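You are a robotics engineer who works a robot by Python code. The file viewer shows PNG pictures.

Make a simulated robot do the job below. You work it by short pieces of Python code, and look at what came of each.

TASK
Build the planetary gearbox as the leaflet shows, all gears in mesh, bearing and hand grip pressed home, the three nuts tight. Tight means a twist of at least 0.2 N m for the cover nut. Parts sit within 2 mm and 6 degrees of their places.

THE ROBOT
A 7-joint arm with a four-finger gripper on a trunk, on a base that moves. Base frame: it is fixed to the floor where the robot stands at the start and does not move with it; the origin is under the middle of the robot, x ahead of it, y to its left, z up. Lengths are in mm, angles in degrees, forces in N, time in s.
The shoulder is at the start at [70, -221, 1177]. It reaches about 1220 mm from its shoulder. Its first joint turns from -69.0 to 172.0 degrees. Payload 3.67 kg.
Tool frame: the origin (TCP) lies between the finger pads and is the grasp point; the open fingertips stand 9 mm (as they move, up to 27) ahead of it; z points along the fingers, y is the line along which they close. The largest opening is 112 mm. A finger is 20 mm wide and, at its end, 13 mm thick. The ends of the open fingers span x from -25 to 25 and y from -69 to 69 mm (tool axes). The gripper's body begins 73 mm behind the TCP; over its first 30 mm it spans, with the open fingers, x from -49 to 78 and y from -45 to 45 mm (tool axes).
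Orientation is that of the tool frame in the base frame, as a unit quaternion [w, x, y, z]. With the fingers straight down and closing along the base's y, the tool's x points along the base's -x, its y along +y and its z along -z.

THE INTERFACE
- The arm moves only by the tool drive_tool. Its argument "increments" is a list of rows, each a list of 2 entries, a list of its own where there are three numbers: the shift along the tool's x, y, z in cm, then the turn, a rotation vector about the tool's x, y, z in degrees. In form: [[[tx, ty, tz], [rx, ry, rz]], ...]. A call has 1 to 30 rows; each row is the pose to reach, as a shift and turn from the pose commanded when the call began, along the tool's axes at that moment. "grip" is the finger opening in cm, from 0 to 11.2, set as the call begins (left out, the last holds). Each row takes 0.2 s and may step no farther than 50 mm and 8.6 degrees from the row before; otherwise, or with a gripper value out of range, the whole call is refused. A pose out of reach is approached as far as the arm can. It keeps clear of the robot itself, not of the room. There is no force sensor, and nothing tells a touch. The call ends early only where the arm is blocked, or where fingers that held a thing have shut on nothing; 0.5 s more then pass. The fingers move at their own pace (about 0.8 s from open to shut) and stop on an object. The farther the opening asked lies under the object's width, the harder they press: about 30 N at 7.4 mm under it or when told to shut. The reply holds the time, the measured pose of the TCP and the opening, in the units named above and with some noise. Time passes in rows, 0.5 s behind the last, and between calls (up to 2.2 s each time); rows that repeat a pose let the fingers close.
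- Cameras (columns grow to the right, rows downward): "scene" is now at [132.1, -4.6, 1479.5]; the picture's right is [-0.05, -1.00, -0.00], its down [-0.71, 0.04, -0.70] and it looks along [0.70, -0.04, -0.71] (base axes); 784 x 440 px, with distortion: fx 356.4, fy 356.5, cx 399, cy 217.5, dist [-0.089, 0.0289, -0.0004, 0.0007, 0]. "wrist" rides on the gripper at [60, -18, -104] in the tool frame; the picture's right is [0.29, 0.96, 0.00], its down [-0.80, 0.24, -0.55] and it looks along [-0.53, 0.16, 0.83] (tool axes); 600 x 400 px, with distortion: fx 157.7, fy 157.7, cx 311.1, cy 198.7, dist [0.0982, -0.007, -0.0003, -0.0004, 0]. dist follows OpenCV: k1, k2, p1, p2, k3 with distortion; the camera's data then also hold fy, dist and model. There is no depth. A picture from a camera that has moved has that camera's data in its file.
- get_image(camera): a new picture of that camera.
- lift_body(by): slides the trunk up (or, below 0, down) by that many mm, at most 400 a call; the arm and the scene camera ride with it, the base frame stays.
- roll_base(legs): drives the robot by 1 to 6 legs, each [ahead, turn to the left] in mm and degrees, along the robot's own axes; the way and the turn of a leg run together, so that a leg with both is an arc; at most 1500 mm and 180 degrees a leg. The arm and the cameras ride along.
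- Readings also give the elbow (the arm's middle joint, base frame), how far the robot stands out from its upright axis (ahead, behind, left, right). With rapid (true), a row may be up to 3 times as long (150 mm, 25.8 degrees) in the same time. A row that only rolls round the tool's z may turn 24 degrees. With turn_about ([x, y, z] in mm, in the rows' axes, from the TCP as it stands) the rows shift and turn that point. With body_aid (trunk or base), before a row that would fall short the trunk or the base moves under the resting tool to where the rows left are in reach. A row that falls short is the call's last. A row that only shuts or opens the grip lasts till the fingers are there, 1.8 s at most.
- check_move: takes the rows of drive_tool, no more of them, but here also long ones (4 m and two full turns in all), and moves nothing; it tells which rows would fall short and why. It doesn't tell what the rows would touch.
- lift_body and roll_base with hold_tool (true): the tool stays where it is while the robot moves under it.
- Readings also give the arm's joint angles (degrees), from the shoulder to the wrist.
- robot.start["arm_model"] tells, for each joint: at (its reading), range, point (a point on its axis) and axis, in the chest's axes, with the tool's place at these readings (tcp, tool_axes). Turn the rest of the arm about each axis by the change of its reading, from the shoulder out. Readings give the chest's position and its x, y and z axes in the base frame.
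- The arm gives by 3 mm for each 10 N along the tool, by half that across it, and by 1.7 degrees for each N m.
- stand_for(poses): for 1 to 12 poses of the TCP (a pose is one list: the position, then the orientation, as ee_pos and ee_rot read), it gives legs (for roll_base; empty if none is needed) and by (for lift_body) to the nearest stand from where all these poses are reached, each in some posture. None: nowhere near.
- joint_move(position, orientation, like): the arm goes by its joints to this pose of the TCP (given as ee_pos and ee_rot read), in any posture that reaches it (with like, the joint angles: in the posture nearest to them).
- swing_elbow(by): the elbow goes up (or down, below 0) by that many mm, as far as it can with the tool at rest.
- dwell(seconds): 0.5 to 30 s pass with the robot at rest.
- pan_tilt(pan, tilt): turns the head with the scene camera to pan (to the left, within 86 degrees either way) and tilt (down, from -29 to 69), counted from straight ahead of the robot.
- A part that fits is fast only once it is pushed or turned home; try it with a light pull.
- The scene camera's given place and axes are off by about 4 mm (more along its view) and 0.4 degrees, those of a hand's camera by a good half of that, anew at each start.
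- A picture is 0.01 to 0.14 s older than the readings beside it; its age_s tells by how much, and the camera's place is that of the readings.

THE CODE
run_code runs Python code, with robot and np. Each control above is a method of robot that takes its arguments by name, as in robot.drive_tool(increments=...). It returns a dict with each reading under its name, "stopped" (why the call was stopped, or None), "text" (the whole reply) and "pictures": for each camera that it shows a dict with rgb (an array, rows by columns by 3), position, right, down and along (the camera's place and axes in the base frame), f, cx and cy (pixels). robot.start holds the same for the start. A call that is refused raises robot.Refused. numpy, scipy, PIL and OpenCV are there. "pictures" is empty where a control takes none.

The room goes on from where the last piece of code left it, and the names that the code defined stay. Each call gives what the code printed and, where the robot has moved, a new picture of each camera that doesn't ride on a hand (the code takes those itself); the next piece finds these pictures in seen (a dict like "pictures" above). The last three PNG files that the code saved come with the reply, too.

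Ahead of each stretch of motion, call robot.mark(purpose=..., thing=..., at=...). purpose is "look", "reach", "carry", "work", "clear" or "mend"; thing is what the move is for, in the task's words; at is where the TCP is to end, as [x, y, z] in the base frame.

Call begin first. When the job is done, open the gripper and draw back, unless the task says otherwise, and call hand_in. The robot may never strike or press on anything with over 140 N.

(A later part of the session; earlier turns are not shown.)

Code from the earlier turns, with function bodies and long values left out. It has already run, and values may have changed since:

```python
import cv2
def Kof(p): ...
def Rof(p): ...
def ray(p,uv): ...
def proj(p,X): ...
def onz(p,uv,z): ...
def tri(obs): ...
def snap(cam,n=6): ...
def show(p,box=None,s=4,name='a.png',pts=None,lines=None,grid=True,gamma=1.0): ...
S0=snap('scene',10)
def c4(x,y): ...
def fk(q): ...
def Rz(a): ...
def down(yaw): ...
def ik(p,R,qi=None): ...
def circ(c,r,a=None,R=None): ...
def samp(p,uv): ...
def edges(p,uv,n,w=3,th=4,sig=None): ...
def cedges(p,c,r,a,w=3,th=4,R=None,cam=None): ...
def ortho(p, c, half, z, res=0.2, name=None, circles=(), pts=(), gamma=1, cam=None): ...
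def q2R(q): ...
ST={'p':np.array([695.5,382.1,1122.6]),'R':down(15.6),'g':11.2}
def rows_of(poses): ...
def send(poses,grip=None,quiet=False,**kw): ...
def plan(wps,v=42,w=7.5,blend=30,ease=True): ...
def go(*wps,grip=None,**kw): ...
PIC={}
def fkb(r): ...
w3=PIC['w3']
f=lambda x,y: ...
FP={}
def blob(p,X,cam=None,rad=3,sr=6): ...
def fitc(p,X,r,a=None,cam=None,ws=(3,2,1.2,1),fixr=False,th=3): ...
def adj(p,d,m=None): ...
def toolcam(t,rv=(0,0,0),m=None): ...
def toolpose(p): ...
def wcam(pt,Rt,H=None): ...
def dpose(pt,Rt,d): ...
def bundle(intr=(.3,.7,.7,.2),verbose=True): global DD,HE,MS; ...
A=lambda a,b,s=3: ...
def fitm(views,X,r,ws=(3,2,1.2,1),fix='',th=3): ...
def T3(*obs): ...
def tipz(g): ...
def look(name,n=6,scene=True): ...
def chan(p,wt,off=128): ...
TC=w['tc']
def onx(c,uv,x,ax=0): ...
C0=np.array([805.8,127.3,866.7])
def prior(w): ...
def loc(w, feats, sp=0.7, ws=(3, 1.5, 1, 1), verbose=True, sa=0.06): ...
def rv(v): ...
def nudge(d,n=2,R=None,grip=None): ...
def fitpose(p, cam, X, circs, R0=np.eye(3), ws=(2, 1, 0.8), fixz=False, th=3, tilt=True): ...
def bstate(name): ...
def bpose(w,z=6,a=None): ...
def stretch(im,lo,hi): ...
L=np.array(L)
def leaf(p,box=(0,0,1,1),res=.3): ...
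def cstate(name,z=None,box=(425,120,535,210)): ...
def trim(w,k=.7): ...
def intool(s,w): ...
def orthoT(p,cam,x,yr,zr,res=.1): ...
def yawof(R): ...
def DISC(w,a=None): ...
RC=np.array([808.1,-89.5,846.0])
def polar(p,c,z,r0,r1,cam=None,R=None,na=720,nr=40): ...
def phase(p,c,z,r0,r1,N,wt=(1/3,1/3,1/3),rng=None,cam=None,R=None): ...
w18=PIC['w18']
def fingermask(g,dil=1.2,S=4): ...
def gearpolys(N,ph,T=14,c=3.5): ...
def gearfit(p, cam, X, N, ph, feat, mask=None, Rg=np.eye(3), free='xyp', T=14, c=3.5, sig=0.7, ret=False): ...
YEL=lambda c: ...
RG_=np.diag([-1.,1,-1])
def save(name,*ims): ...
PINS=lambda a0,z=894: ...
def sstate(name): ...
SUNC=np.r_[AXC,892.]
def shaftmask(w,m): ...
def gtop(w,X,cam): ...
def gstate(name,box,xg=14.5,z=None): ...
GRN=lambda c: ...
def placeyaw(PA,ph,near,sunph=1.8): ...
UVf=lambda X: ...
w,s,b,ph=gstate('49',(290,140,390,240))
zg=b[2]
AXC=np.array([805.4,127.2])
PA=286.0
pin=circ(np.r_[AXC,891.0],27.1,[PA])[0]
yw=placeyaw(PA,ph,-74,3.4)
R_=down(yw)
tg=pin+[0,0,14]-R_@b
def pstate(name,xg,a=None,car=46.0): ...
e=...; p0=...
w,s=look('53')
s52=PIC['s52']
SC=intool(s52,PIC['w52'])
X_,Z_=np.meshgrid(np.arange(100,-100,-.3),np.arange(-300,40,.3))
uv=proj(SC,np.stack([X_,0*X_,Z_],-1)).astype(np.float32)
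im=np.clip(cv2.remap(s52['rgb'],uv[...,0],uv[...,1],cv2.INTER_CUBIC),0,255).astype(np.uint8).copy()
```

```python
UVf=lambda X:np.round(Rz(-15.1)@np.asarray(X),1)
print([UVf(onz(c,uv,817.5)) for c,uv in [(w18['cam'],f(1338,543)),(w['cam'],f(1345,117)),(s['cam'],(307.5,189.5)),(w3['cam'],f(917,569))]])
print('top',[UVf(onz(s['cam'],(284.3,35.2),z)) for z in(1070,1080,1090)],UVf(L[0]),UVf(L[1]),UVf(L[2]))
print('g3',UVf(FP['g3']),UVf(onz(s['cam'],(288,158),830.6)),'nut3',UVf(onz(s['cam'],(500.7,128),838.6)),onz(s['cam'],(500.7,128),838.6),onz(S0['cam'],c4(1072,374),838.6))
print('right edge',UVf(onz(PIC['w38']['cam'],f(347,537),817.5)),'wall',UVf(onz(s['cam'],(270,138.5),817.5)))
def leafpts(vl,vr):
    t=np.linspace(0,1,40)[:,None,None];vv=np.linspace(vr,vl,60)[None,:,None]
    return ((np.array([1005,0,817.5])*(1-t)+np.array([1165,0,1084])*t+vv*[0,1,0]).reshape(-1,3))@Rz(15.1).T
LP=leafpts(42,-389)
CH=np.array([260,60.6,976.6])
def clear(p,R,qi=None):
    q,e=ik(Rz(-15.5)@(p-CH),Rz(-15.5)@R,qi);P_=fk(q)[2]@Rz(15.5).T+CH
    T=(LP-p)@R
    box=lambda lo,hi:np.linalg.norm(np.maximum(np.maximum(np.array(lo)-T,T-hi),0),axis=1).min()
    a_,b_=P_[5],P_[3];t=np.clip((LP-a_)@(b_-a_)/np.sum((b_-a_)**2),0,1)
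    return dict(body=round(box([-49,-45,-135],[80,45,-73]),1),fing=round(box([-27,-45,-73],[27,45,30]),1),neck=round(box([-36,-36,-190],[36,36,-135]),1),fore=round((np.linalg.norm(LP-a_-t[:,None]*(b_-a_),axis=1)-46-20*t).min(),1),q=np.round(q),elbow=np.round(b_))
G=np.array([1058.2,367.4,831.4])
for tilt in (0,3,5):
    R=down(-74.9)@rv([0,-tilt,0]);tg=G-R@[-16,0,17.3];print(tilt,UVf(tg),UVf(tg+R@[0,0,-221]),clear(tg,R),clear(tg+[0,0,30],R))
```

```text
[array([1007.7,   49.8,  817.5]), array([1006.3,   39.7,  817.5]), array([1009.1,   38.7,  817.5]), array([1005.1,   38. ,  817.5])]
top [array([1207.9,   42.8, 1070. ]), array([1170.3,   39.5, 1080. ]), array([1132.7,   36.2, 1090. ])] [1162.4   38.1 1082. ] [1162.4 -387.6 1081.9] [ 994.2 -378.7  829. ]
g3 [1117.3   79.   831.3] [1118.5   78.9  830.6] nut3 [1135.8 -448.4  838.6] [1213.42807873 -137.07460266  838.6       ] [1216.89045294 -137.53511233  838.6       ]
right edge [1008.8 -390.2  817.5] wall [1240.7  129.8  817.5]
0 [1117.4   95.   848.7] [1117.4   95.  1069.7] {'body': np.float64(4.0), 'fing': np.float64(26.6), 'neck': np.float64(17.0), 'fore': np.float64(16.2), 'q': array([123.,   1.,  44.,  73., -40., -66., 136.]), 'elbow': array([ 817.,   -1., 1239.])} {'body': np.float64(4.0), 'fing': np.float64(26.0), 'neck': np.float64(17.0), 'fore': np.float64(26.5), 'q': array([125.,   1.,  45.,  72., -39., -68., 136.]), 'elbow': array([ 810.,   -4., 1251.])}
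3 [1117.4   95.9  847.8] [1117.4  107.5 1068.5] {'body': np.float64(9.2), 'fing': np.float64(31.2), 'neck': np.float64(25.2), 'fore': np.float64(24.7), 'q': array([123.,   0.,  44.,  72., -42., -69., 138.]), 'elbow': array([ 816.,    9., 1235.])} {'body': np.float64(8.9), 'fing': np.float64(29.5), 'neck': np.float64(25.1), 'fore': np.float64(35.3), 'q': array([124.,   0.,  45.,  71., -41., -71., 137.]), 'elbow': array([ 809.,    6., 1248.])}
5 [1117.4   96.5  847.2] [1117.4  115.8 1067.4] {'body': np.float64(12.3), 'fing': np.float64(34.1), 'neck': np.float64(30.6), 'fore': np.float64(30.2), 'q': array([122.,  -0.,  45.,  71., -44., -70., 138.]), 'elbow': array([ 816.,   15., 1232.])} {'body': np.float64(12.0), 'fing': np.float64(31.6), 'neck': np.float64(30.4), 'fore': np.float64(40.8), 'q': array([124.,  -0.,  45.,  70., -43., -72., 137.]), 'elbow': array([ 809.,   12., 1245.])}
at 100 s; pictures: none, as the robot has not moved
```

```python
TILT=rv([0,-4,0]);R_=down(-74.9)@TILT;G=np.array([1058.6,367.4,831.4]);tg=G-R_@[-16,0,19]
W_=lambda u,v,z:Rz(15.1)@[u,v,z]
wps=[(W_(900,-20,975),None),(W_(1050,135,955),R_),(W_(1117.5,112,885),R_)]
ps=plan(wps,blend=50)
print([min(list(clear(p,R).values())[:4]) for p,R in ps]);print(robot.check_move(increments=rows_of(ps+[(tg,R_)]))['text'])
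robot.mark(purpose='reach',thing='planet gear',at=list(tg))
r=send(ps);print(r['elbow'])
w,s=look('54');w['tp']=prior(w);w['cam']=wcam(*w['tp'])
v,d=gearfit(w,w['cam'],G,15,0,GRN,fingermask(43),c=3);gb=gtop(w,v[:3],w['cam'])
save('a.png',show(w,(180,100,480,300),4,None),show(s,(210,0,380,200),4,None))
```

```text
[np.float64(180.3), np.float64(163.4), np.float64(142.3), np.float64(120.4), np.float64(96.9), np.float64(72.1), np.float64(47.0), np.float64(27.8), np.float64(42.3), np.float64(44.2), np.float64(37.3), np.float64(30.0), np.float64(26.2)]
every row is in reach
t 103.3 cmd [1049.7  399.2  885. ] err [-1.8 -0.5 -0.1] [-0.18  0.09 -0.22] gap 42.7 q [122   0  49  69 -45 -74 139] chest z 977.1
[813.5, 11.7, 1234.8]
ee [1047.9  398.7  884.9] fk [1046.8  397.5  884.1] fromcam [1046.7  398.7  885.1] roterr [-0.12  0.07 -0.25]
gear [1058.11  365.02  831.4     0.4     0.      0.     14.      3.  ] rms 0.063 phase contrast 3.41
bore [1057.71  365.63  831.4 ] 4.04 face [1057.63  365.54  831.4 ] 12.89
at 103 s; pictures: scene, a.png
```

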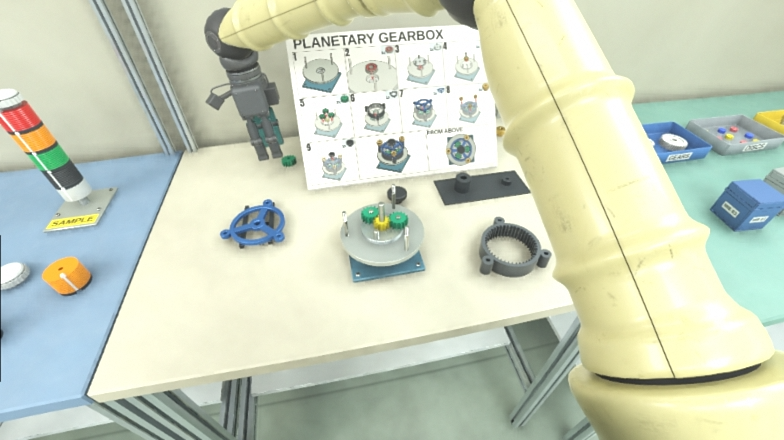

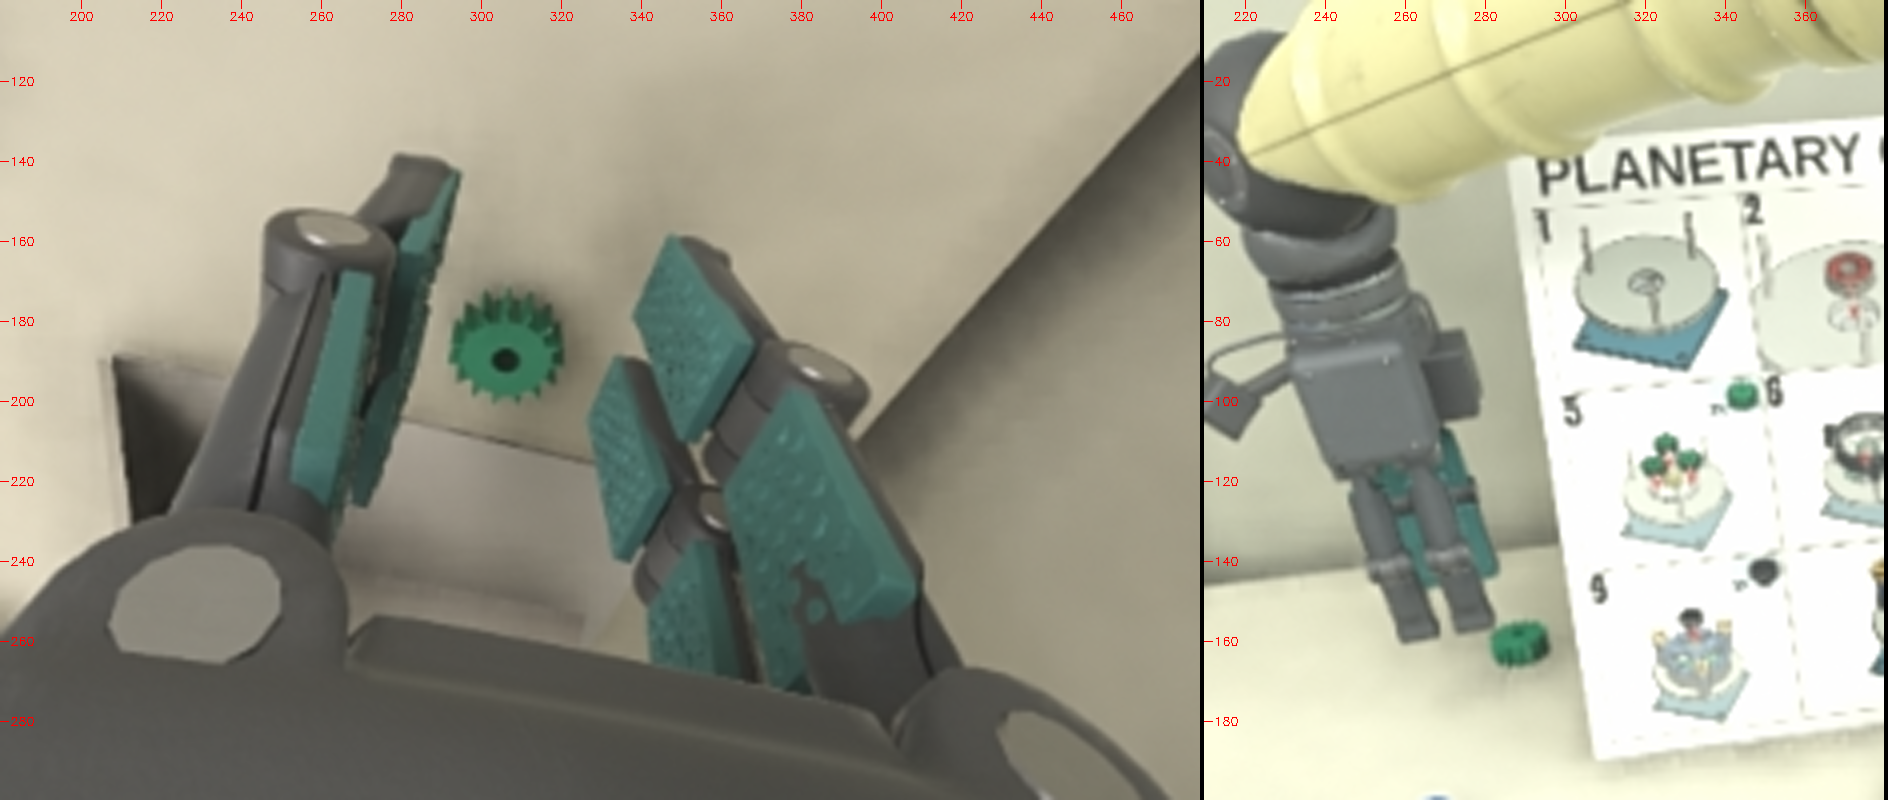

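```python
print(UVf(onz(w['cam'],(207.5,188.5),817.5)),UVf(onz(w['cam'],(320,214),817.5)),UVf(gb))
G=np.array([1057.7,365.7,831.4]);R_=down(-77.6)@TILT;tg=G-R_@[-16,0,18.6]+[.8,0,0];print(clear(tg,R_))
p0=ST['p'].copy()
send([(tg+(p0-tg)*k,R_) for k in (.85,.62,.4,.22,.1,.03,0)])
w,s=look('55');w['tp']=prior(w);w['cam']=wcam(*w['tp'])
v,d=gearfit(w,w['cam'],G,15,0,GRN,fingermask(43),c=3);gb=gtop(w,v[:3],w['cam']);print(w['tp'][1].T@(gb-w['tp'][0]))
save('a.png',show(w,(240,130,400,260),6,None),show(s,(210,0,380,200),4,None))
```

```text
[1002.9   33.7  817.5] [1148.1   33.9  817.5] [1116.4   77.5  831.4]
{'body': np.float64(11.1), 'fing': np.float64(33.0), 'neck': np.float64(26.6), 'fore': np.float64(26.3), 'q': array([123.,  -0.,  43.,  71., -42., -69., 140.]), 'elbow': array([ 813.,   15., 1237.])}
t 105.0 cmd [1054.8  382.6  848.8] err [ 0.1 -1.   0.2] [0.   0.03 0.03] gap 42.7 q [121   1  47  71 -46 -71 142] chest z 976.6
ee [1054.9  381.6  849. ] fk [1055.3  381.1  849.2] fromcam [1055.1  383.6  848.9] roterr [-0.05  0.04  0.01]
gear [1057.51  366.38  831.4     0.19    0.      0.     14.      3.  ] rms 0.186 phase contrast 1.38
bore [1057.07  366.8   831.4 ] 4.11 face [1057.14  366.84  831.4 ] 12.7
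[-14.57890287  -1.34923516  18.6212843 ]
at 105 s; pictures: scene, a.png
```

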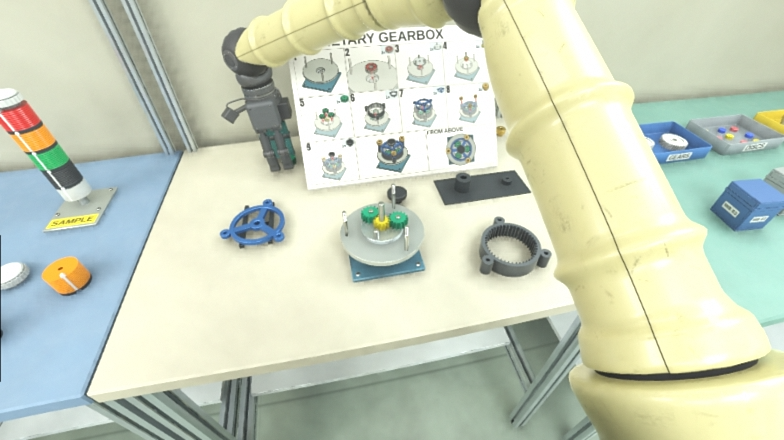

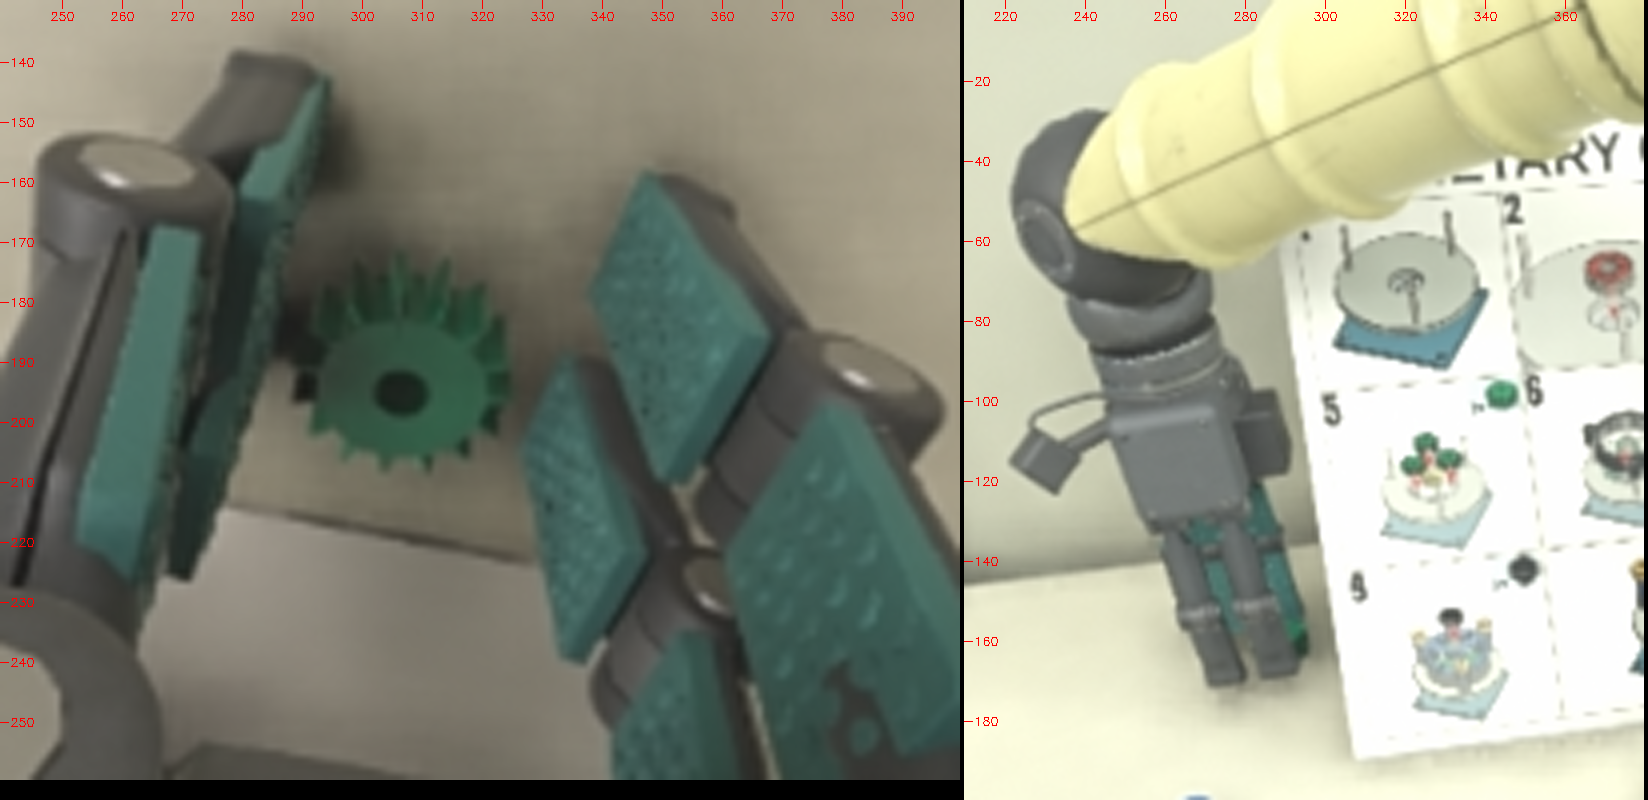

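```python
send([(ST['p']+R_@[0,-1.0,-.3],R_)]*3,grip=22)
w,s=look('56');w['tp']=prior(w);w['cam']=wcam(*w['tp'])
v,d=gearfit(w,w['cam'],G,15,0,GRN,fingermask(32.6),c=3);gtop(w,v[:3],w['cam']);gb=fitc(w,v[:3],12.8,ws=(1.5,1,1))[0]
b=w['tp'][1].T@(gb-w['tp'][0]);ph=(v[3]+77.6)%24;print(b,ph)
assert 31<w['r']['finger_gap']<35
AXC=np.array([805.7,127.3])
PA=166.3;pin=circ(np.r_[AXC,891.0],27.2,[PA])[0]
yw=placeyaw(PA,ph,-14,3.7);Rp=down(yw)@TILT;tg=pin+[0,0,14]-Rp@b;print(yw,tg)
wps=[(W_(1117,118,890),None),(W_(1040,135,960),None),([tg[0],tg[1],975],Rp),(tg+[0,0,20],Rp)]
ps=plan(wps,blend=28,w=8.2);print([min(list(clear(p,R).values())[:4]) for p,R in ps])
robot.mark(purpose='carry',thing='planet gear',at=list(tg-[0,0,15]))
send(ps);R_=Rp
send([(tg+[0,0,z],R_) for z in (13,8,5,3)])
def p3state(name):
    w,s=look(name);pt,Rt=loc(w,DISC(w,np.r_[A(85,270),A(-5,25)]))
    X=pt+Rt@b
    v,d=gearfit(w,w['cam'],X,15,0,GRN,fingermask(32.6),c=3)
    X=fitc(w,X,12.8,ws=(1.5,1,1))[0];e=X-[0,0,14]-pin
    print('in hand',np.round(Rt.T@(X-pt),2),'cmd err',np.round(pt-ST['p'],2),'bottom vs pin top',np.round(e,2))
    save('a.png',show(w,(260,140,370,260),7,None,lines=[proj(w['cam'],circ(q,4)) for q in circ(np.r_[AXC,892],27,46.3+np.array([0,120,240]))]),show(s,(330,160,440,285),7,None))
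    return w,s,e
w,s,e=p3state('57')
```

```text
t 105.7 cmd [1053.8  382.4  849.1] err [-0.  -1.   0.5] [0.   0.03 0.03] gap 32.8 q [121   2  47  71 -46 -71 142] chest z 976.6
ee [1053.8  381.4  849.6] fk [1054.7  379.4  849.6] fromcam [1053.4  380.4  847.3] roterr [-0.02  0.03  0.04]
gear [1057.24  366.02  831.4     0.55    0.      0.     14.      3.  ] rms 0.256 phase contrast 1.22
bore [1056.94  366.35  831.4 ] 4.11 face [1056.91  366.32  831.4 ] 12.78
[-13.74239496   0.09389804  18.03785704] 6.146581438384729
-21.766581438384662 [765.33899324 139.20501573 922.03529671]
[np.float64(18.9), np.float64(31.9), np.float64(38.1), np.float64(51.4), np.float64(51.4), np.float64(45.7), np.float64(61.6), np.float64(88.4), np.float64(117.3), np.float64(146.7), np.float64(177.0), np.float64(207.8), np.float64(212.3), np.float64(203.9)]
t 109.0 cmd [765.3 139.2 942. ] err [0.1 2.2 2.5] [-0.24  0.19 -0.17] gap 32.8 q [143  33  58 129 -57 -69 114] chest z 977.2
t 110.1 cmd [765.3 139.2 925. ] err [-1.5 -0.2  1.3] [-0.13  0.17 -0.16] gap 32.8 q [143  33  57 130 -58 -68 115] chest z 977.2
ee [763.8 139.  926.3] fk [764.3 138.4 927.5] fromcam [764.9 139.2 926.9] roterr [-0.17  0.16 -0.16]
loc [764.83 138.77 926.12] d [ 0.45 -0.35 -0.47 -0.01 -0.   -0.  ] res 0.27 59
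gear [779.08 133.16 909.06   7.6    0.     0.    14.     3.  ] rms 0.28 phase contrast 1.18
in hand [-13.75   0.13  18.04] cmd err [-0.51 -0.44  1.08] bottom vs pin top [-0.56 -0.5   4.06]
at 110 s; pictures: scene, a.png
```

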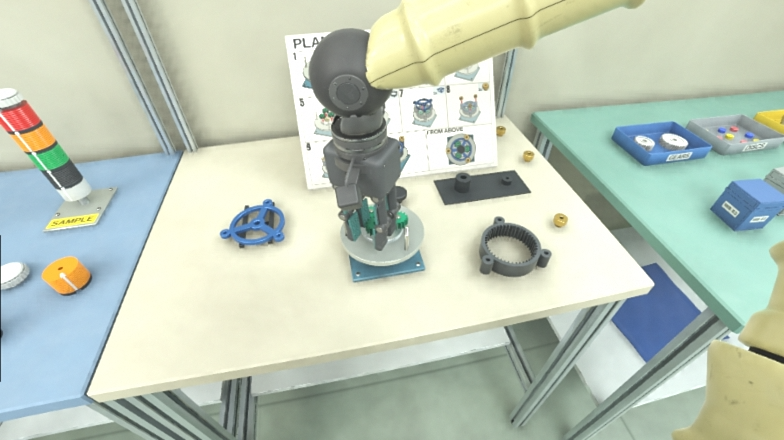

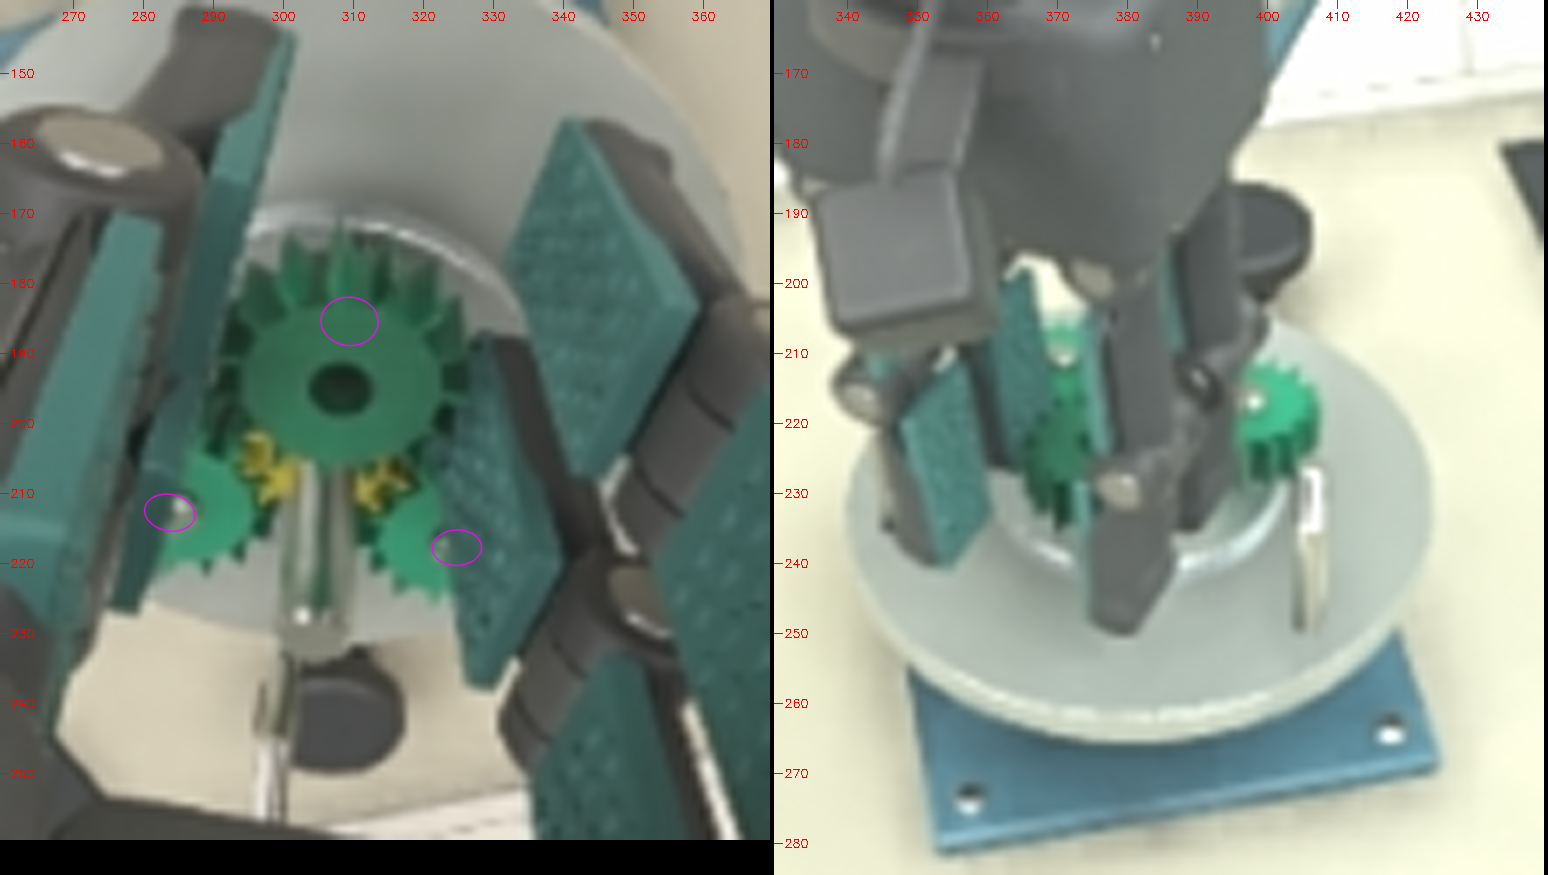

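```python
p0=ST['p'].copy()
send([(p0+[.05,.35,z],R_) for z in (-1.3,-2.8,-4.3,-5.8,-7.3,-8.8)])
w,s,e=p3state('58')
if e[2]<-2.5:
    p0=ST['p'].copy()
    send([(p0+[0,0,z],R_) for z in (-2.5,-5,-7.5,-9.5,-10.7)])
    w,s,e=p3state('59')
```

```text
t 111.6 cmd [765.4 139.6 916.2] err [ 0.2 -0.4  2.4] [-0.13  0.17 -0.16] gap 32.8 q [142  32  56 130 -59 -67 116] chest z 977.1
ee [765.6 139.2 918.6] fk [764.5 139.2 918.6] fromcam [765.2 138.9 917.5] roterr [-0.18  0.07 -0.13]
loc [765.5  139.54 918.2 ] d [0.09 0.47 0.15 0.01 0.   0.  ] res 0.18 66
gear [779.71 133.94 901.17   7.73   0.     0.    14.     3.  ] rms 0.2 phase contrast 1.4
in hand [-13.75   0.14  18.04] cmd err [ 0.11 -0.01  1.97] bottom vs pin top [ 0.15  0.29 -3.83]
t 112.8 cmd [765.4 139.6 905.5] err [-0.2  0.2  2.8] [-0.2  -0.17 -0.05] gap 32.8 q [142  32  56 131 -60 -66 117] chest z 977.2
ee [765.2 139.8 908.3] fk [765.5 139.3 909.4] fromcam [765.4 140.1 910. ] roterr [-0.06 -0.2  -0.16]
loc [765.06 139.7  908.12] d [-0.23 -0.26 -1.03  0.    0.01 -0.  ] res 0.25 53
gear [779.35 134.04 891.14   7.92   0.     0.    14.     3.  ] rms 0.213 phase contrast 1.35
in hand [-13.79   0.11  18.04] cmd err [-0.33  0.15  2.59] bottom vs pin top [ -0.19   0.43 -13.86]
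at 113 s; pictures: scene, a.png
```

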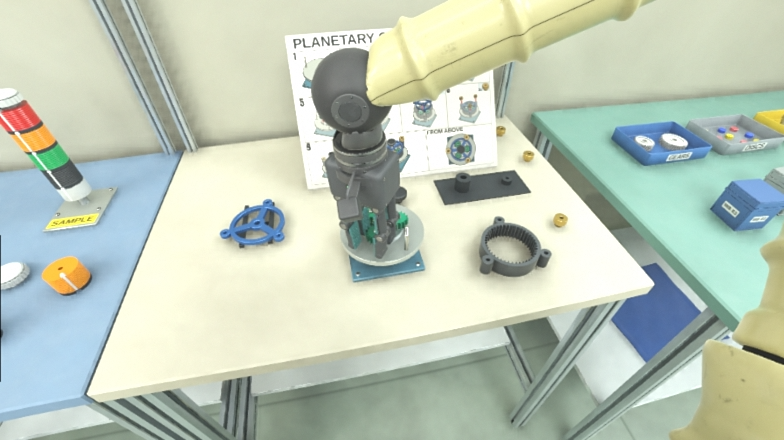

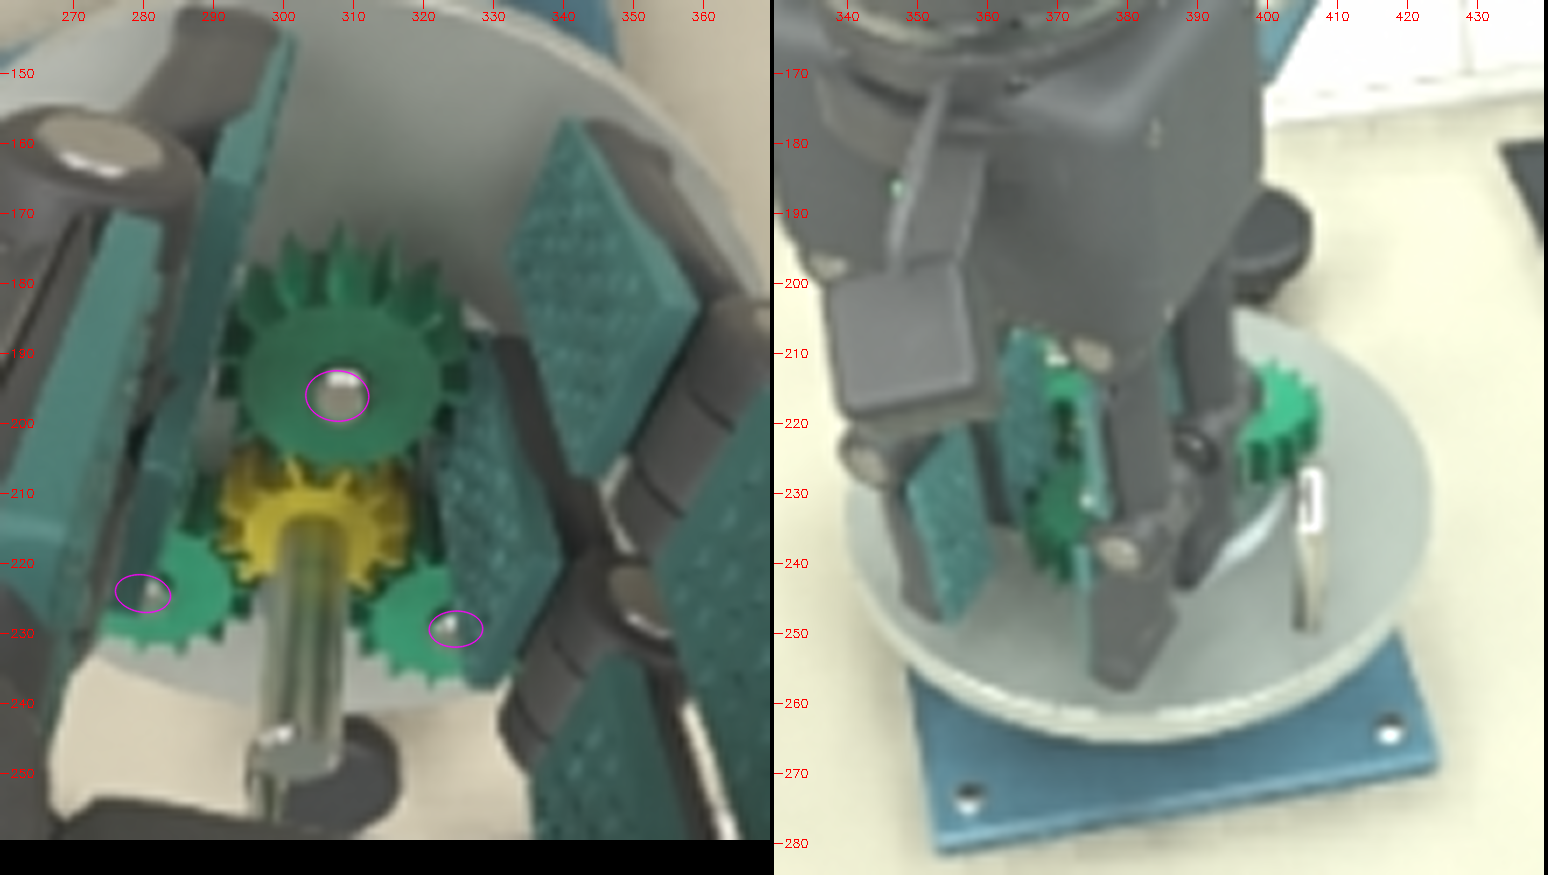

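```python
robot.mark(purpose='clear',thing='planet gear',at=[780,115,972])
send([(ST['p']+[0,0,.3],R_)],grip=41)
go((ST['p']+[0,0,62],R_),([780,115,972],down(-16)),blend=14)
w,s=look('60');pt,Rt=loc(w,DISC(w,np.r_[A(85,270),A(-5,25)]))
v,d=gearfit(w,w['cam'],np.r_[AXC,891],12,0,lambda c:np.clip((c[...,0]-c[...,2]-15)/70,0,1),shaftmask(w,fingermask(41)),c=3)
for q in circ(np.r_[AXC,890],27,46.3+np.array([0,120,240])):
    v,d=gearfit(w,w['cam'],q,15,0,GRN,shaftmask(w,fingermask(41)),c=3);print(np.degrees(np.arctan2(*(v[:2]-AXC)[::-1]))%120)
save('a.png',ortho(w,C0,48,890,.09,cam=w['cam'],circles=[(q,12.8) for q in circ(np.r_[AXC,892],27,46.3+np.array([0,120,240]))]+[(SUNC,9.5)],gamma=.8),show(s,(345,190,420,260),11,None))
```

```text
t 113.4 cmd [765.4 139.6 905.8] err [-1.3  0.1 -0.5] [-0.2  -0.17 -0.05] gap 40.8 q [142  32  56 131 -61 -66 117] chest z 977.0
t 114.7 cmd [780. 115. 972.] err [-0.8 -1.   0.5] [-0.02 -0.11  0.02] gap 40.8 q [143  39  59 127 -54 -74 103] chest z 976.7
ee [779.2 114.  972.5] fk [778.7 114.4 972.2] fromcam [779.3 112.7 972.1] roterr [ 0.09 -0.17 -0.04]
loc [778.94 114.05 972.1 ] d [-0.33  0.7  -0.19  0.01  0.01  0.  ] res 0.18 66
gear [806.87 127.79 891.     3.84   0.     0.    14.     3.  ] rms 0.137 phase contrast 1.38
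gear [826.08 152.26 890.     0.34   0.     0.    14.     3.  ] rms 0.092 phase contrast 1.3
50.767653451370315
gear [780.09 134.24 890.     7.93   0.     0.    14.     3.  ] rms 0.144 phase contrast 1.8
44.84771817723512
gear [813.81 101.25 890.     8.29   0.     0.    14.     3.  ] rms 0.173 phase contrast 1.21
47.299208056712786
at 115 s; pictures: scene, a.png
```

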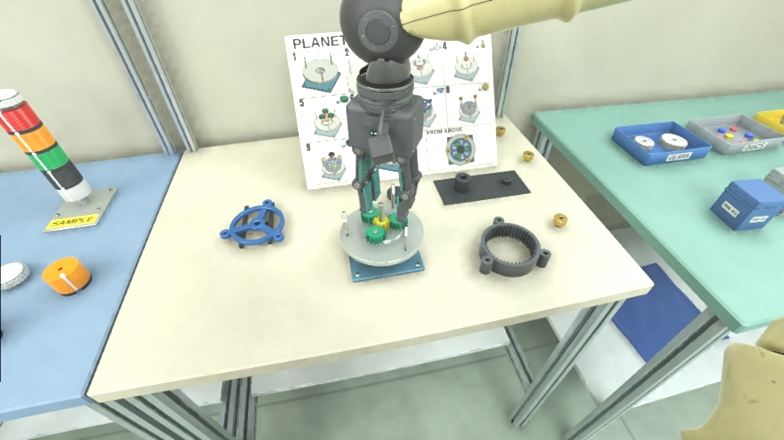

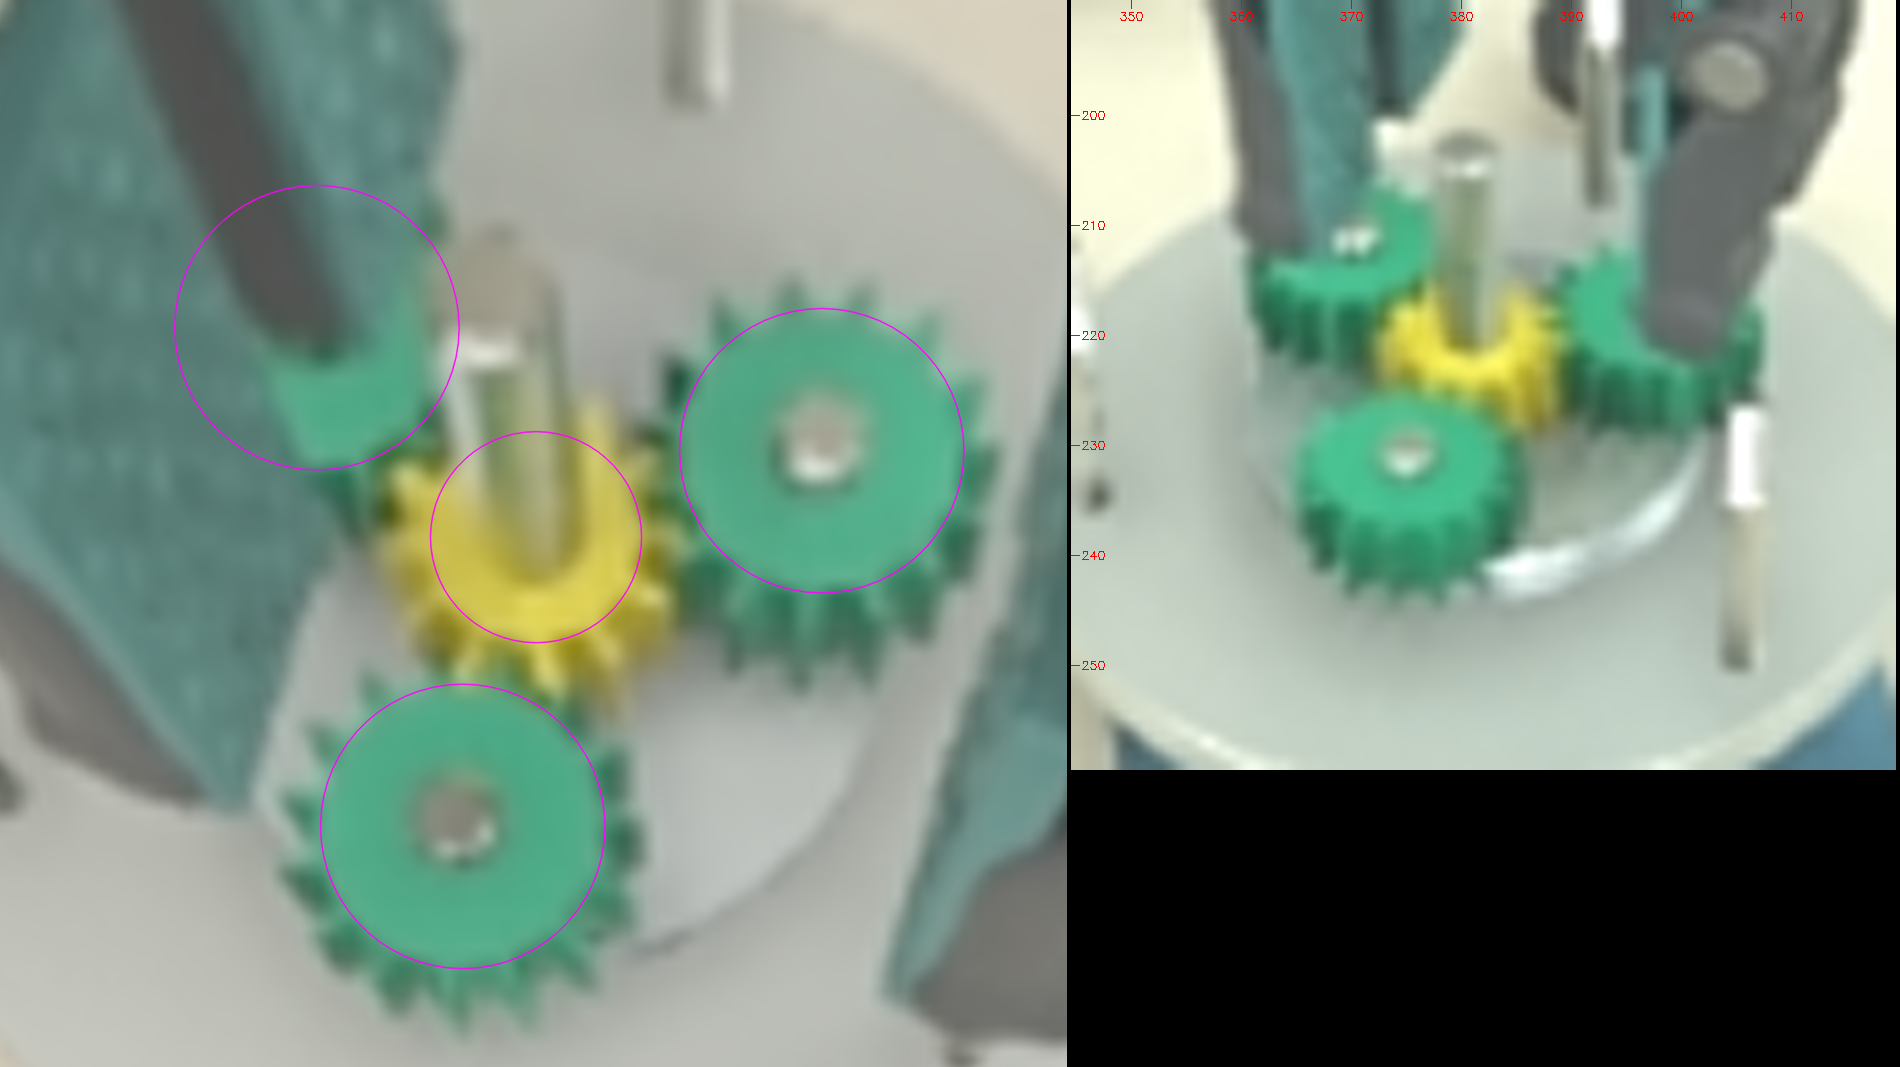

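```python
R_=down(11.1);tg=RC-R_@[13,0,-8];print(tg)
robot.mark(purpose='reach',thing='ring gear',at=list(tg))
go(([tg[0],tg[1],960],R_),(tg+[0,0,40],R_),grip=112,blend=40)
send([(tg+[0,0,z],R_) for z in (32,27,25)])
EARS=lambda c,a0:circ(c,58.3,a0+np.array([0,120,240]))
def ringfit(w,c,a0,cam=None,rh=3.6,ro=9.2,ws=(3,2,1.2,1),use=(0,1,2)):
    cam=cam or w['cam'];Q=[];Mo=EARS([0,0,0],0)[list(use)]
    for q in EARS(c,a0)[list(use)]:
        h=fitc(w,q,rh,cam=cam,ws=ws);o=fitc(w,h[0],ro,cam=cam,ws=(1.5,1,1));Q.append(h[0]);print('  ear',np.round(h[0],2),round(h[1],2),np.round(o[0],2),round(o[1],2))
    Q=np.array(Q);zq=(Q[:,0]+1j*Q[:,1]);zm=Mo[:,0]+1j*Mo[:,1]
    k=np.sum((zq-zq.mean())*np.conj(zm-zm.mean()))/np.sum(abs(zm-zm.mean())**2);cc=zq.mean()-k*zm.mean()
    print('centre',np.round([cc.real,cc.imag],2),'angle',round(np.degrees(np.angle(k)),2),'radius',round(abs(k)*58.3,2))
    return np.array([cc.real,cc.imag,c[2]]),np.degrees(np.angle(k))
w,s=look('61');w['tp']=prior(w);w['cam']=wcam(*w['tp'])
c,a0=ringfit(w,RC,11.1);print(w['tp'][1].T@(c-w['tp'][0]))
save('a.png',show(w,(200,70,440,260),5,None,lines=[proj(w['cam'],circ(c,50))]),show(s,(440,160,600,290),4,None))
```

```text
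[820.85680463 -86.99721444 838.        ]
t 116.9 cmd [820.9 -87.  878. ] err [-1.6 -0.1  0. ] [-0.02  0.23 -0.32] gap 111.9 q [141  67  50 135 -71 -84  65] chest z 976.8
t 118.0 cmd [820.9 -87.  863. ] err [-1.4 -0.2  0.7] [-0.02  0.23 -0.32] gap 111.9 q [139  68  50 135 -73 -83  65] chest z 976.7
ee [819.5 -87.2 863.7] fk [819.8 -87.6 864.2] fromcam [819.7 -87.9 864.5] roterr [-0.01  0.16 -0.3 ]
  ear [864.56 -77.01 846.  ] 3.31 [864.45 -77.04 846.  ] 9.56
  ear [769.66 -44.33 846.  ] 3.62 [770.04 -44.21 846.  ] 9.46
  ear [ 788.79 -142.78  846.  ] 3.72 [ 789.17 -142.53  846.  ] 9.46
centre [807.67 -88.04] angle 10.99 radius 57.93
[11.74313283  1.76107409 18.15409455]
at 118 s; pictures: scene, a.png
```

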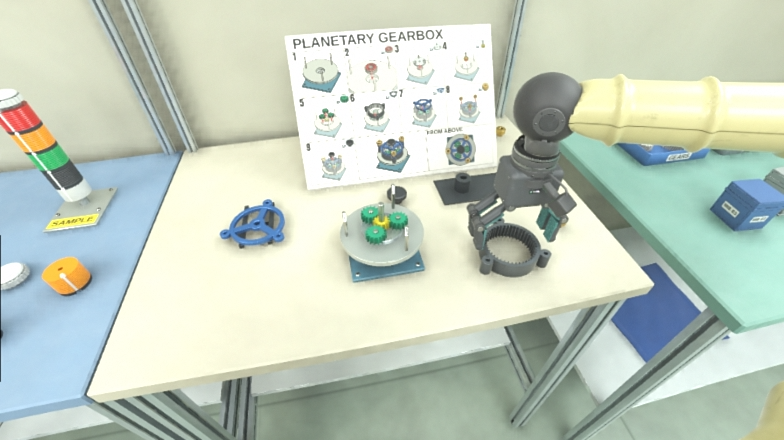

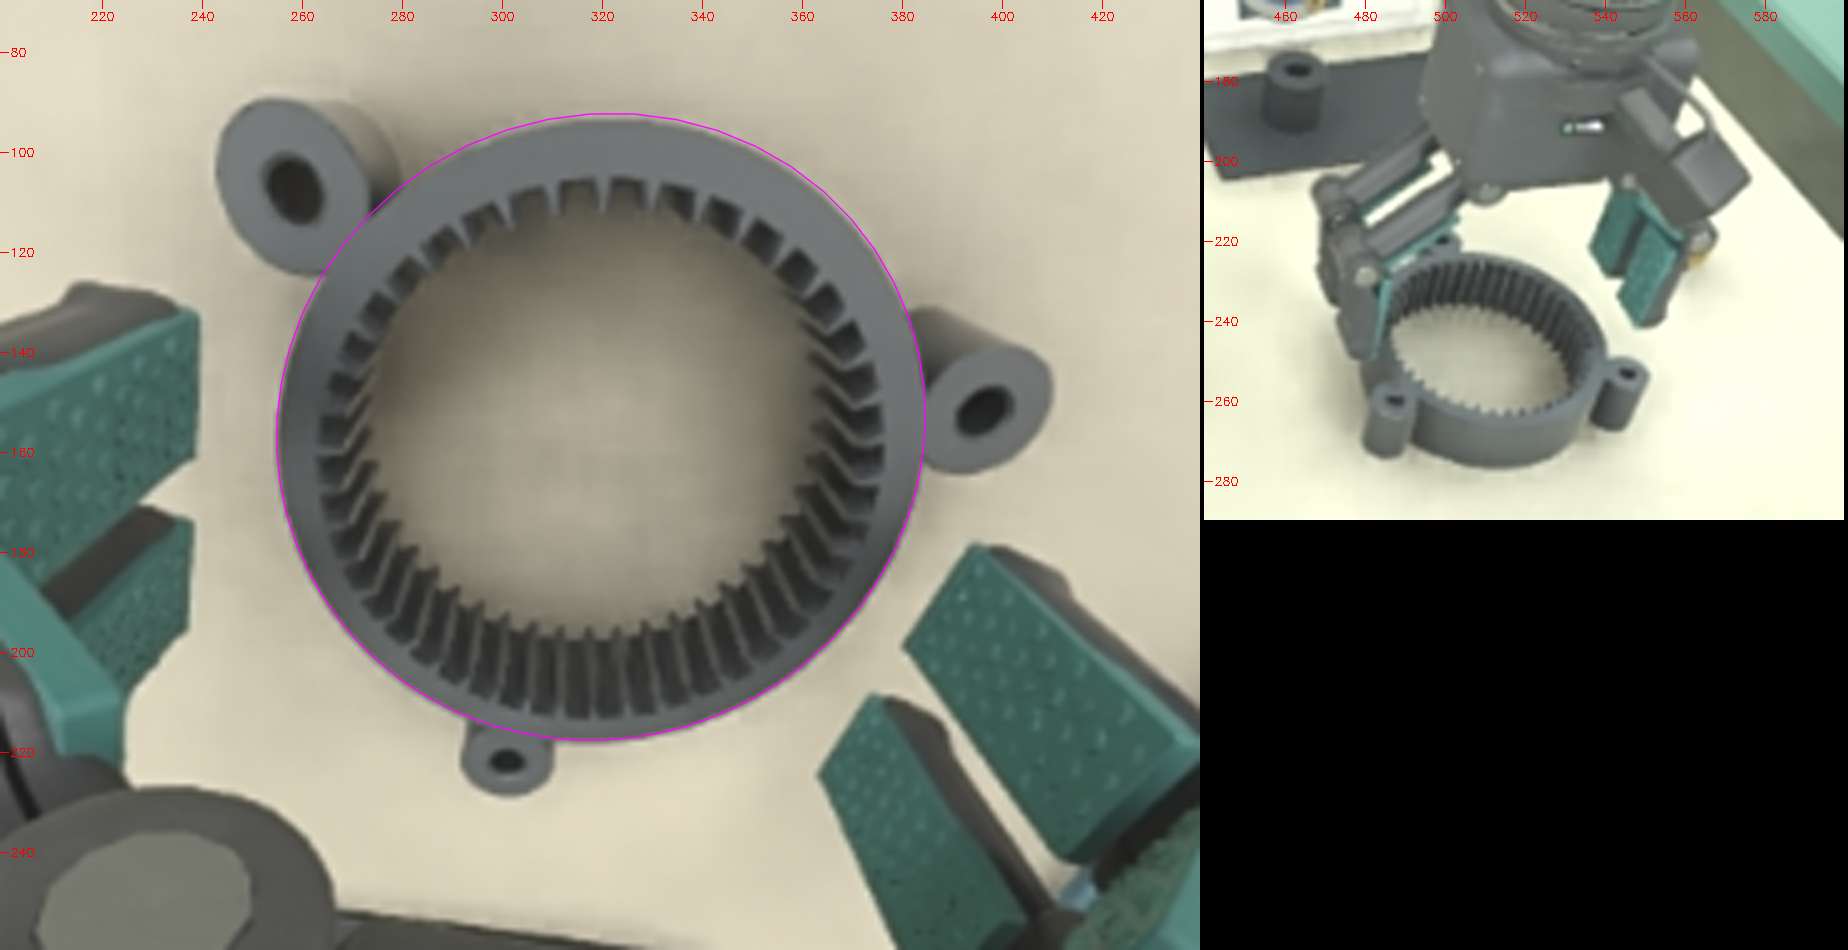

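```python
tg=ST['p']+R_@[-.8,1.5,25]
send([(tg+[0,0,z],R_) for z in (22,16,9,3.5,.5)])
send([(ST['p'],R_)]*2,grip=88)
w,s=look('62');w['tp']=prior(w);w['cam']=wcam(*w['tp'])
c,a0=ringfit(w,RC,11.1);rb_=w['tp'][1].T@(c-w['tp'][0]);ra=a0-yawof(w['tp'][1]);print(rb_,ra)
assert 96<w['r']['finger_gap']<102
R_=down(-14.9-ra);tg=np.r_[805.8,127.3,917.3+28.5]-R_@rb_;print(tg)
robot.mark(purpose='carry',thing='ring gear',at=list(tg-[0,0,50.5]))
p0=ST['p'].copy()
go(([p0[0],p0[1],968],None),([tg[0],tg[1],968],R_),(tg+[0,0,22],R_),blend=30,v=38)
send([(tg+[0,0,z],R_) for z in (17,12,8,5,4)])
w,s=look('63')
pt,Rt=loc(w,DISC(w,np.r_[A(135,225),A(-20,40)]));print(pt-ST['p'])
c,a0=ringfit(w,pt+Rt@rb_,-14.9)
save('a.png',show(w,(190,60,450,270),4.5,None,lines=[proj(w['cam'],circ(C0,69.1))]+[proj(w['cam'],circ(q,3)) for q in EARS(C0+[0,0,50.5],-14.9)]),show(s,(320,150,450,285),6,None))
```

```text
t 119.2 cmd [821.4 -85.4 838.5] err [-0.9 -1.1  1.5] [-0.14  0.22 -0.32] gap 111.9 q [138  67  49 136 -75 -81  66] chest z 976.7
t 120.2 cmd [821.4 -85.4 838.5] err [-0.7 -1.6  1.5] [-0.02  0.23 -0.32] gap 99.1 q [138  67  49 136 -75 -81  66] chest z 976.7
ee [820.7 -87.  840. ] fk [820.  -86.9 839.7] fromcam [820.  -87.  840.7] roterr [ 0.01  0.16 -0.29]
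  ear [865.7  -78.21 846.  ] 3.31 [865.8  -78.11 846.  ] 9.49
  ear [770.65 -45.41 846.  ] 3.43 [770.67 -45.16 846.  ] 9.53
  ear [ 789.44 -144.18  846.  ] 3.77 [ 789.83 -144.03  846.  ] 9.52
centre [808.59 -89.26] angle 10.86 radius 58.1
[11.97023184 -0.02891687 -5.64190474] 0.05053787521056208
[817.37248643 124.23979669 940.15809526]
t 122.9 cmd [817.4 124.2 962.2] err [-0.3  0.4  1.4] [ 0.1  -0.13  0.02] gap 99.1 q [140  38  58 123 -55 -74 100] chest z 976.8
t 124.1 cmd [817.4 124.2 944.2] err [-0.1 -2.   0.1] [ 0.1  -0.13  0.13] gap 99.1 q [140  37  57 124 -57 -72 100] chest z 976.8
ee [817.3 122.2 944.3] fk [817.6 124.  944.1] fromcam [817.3 123.5 944.5] roterr [ 0.11 -0.07  0.06]
loc [817.15 123.11 944.  ] d [-0.17  0.26 -0.39  0.    0.   -0.  ] res 0.09 47
[-0.226892   -1.1332171  -0.15733507]
  ear [862.05 111.2  949.64] 3.38 [862.1  111.39 949.64] 9.54
  ear [790.41 182.1  949.64] 3.44 [790.54 182.3  949.64] 9.5
  ear [764.47  84.92 949.64] 3.78 [764.92  84.98 949.64] 9.46
centre [805.64 126.07] angle -14.86 radius 58.2
at 124 s; pictures: scene, a.png
```

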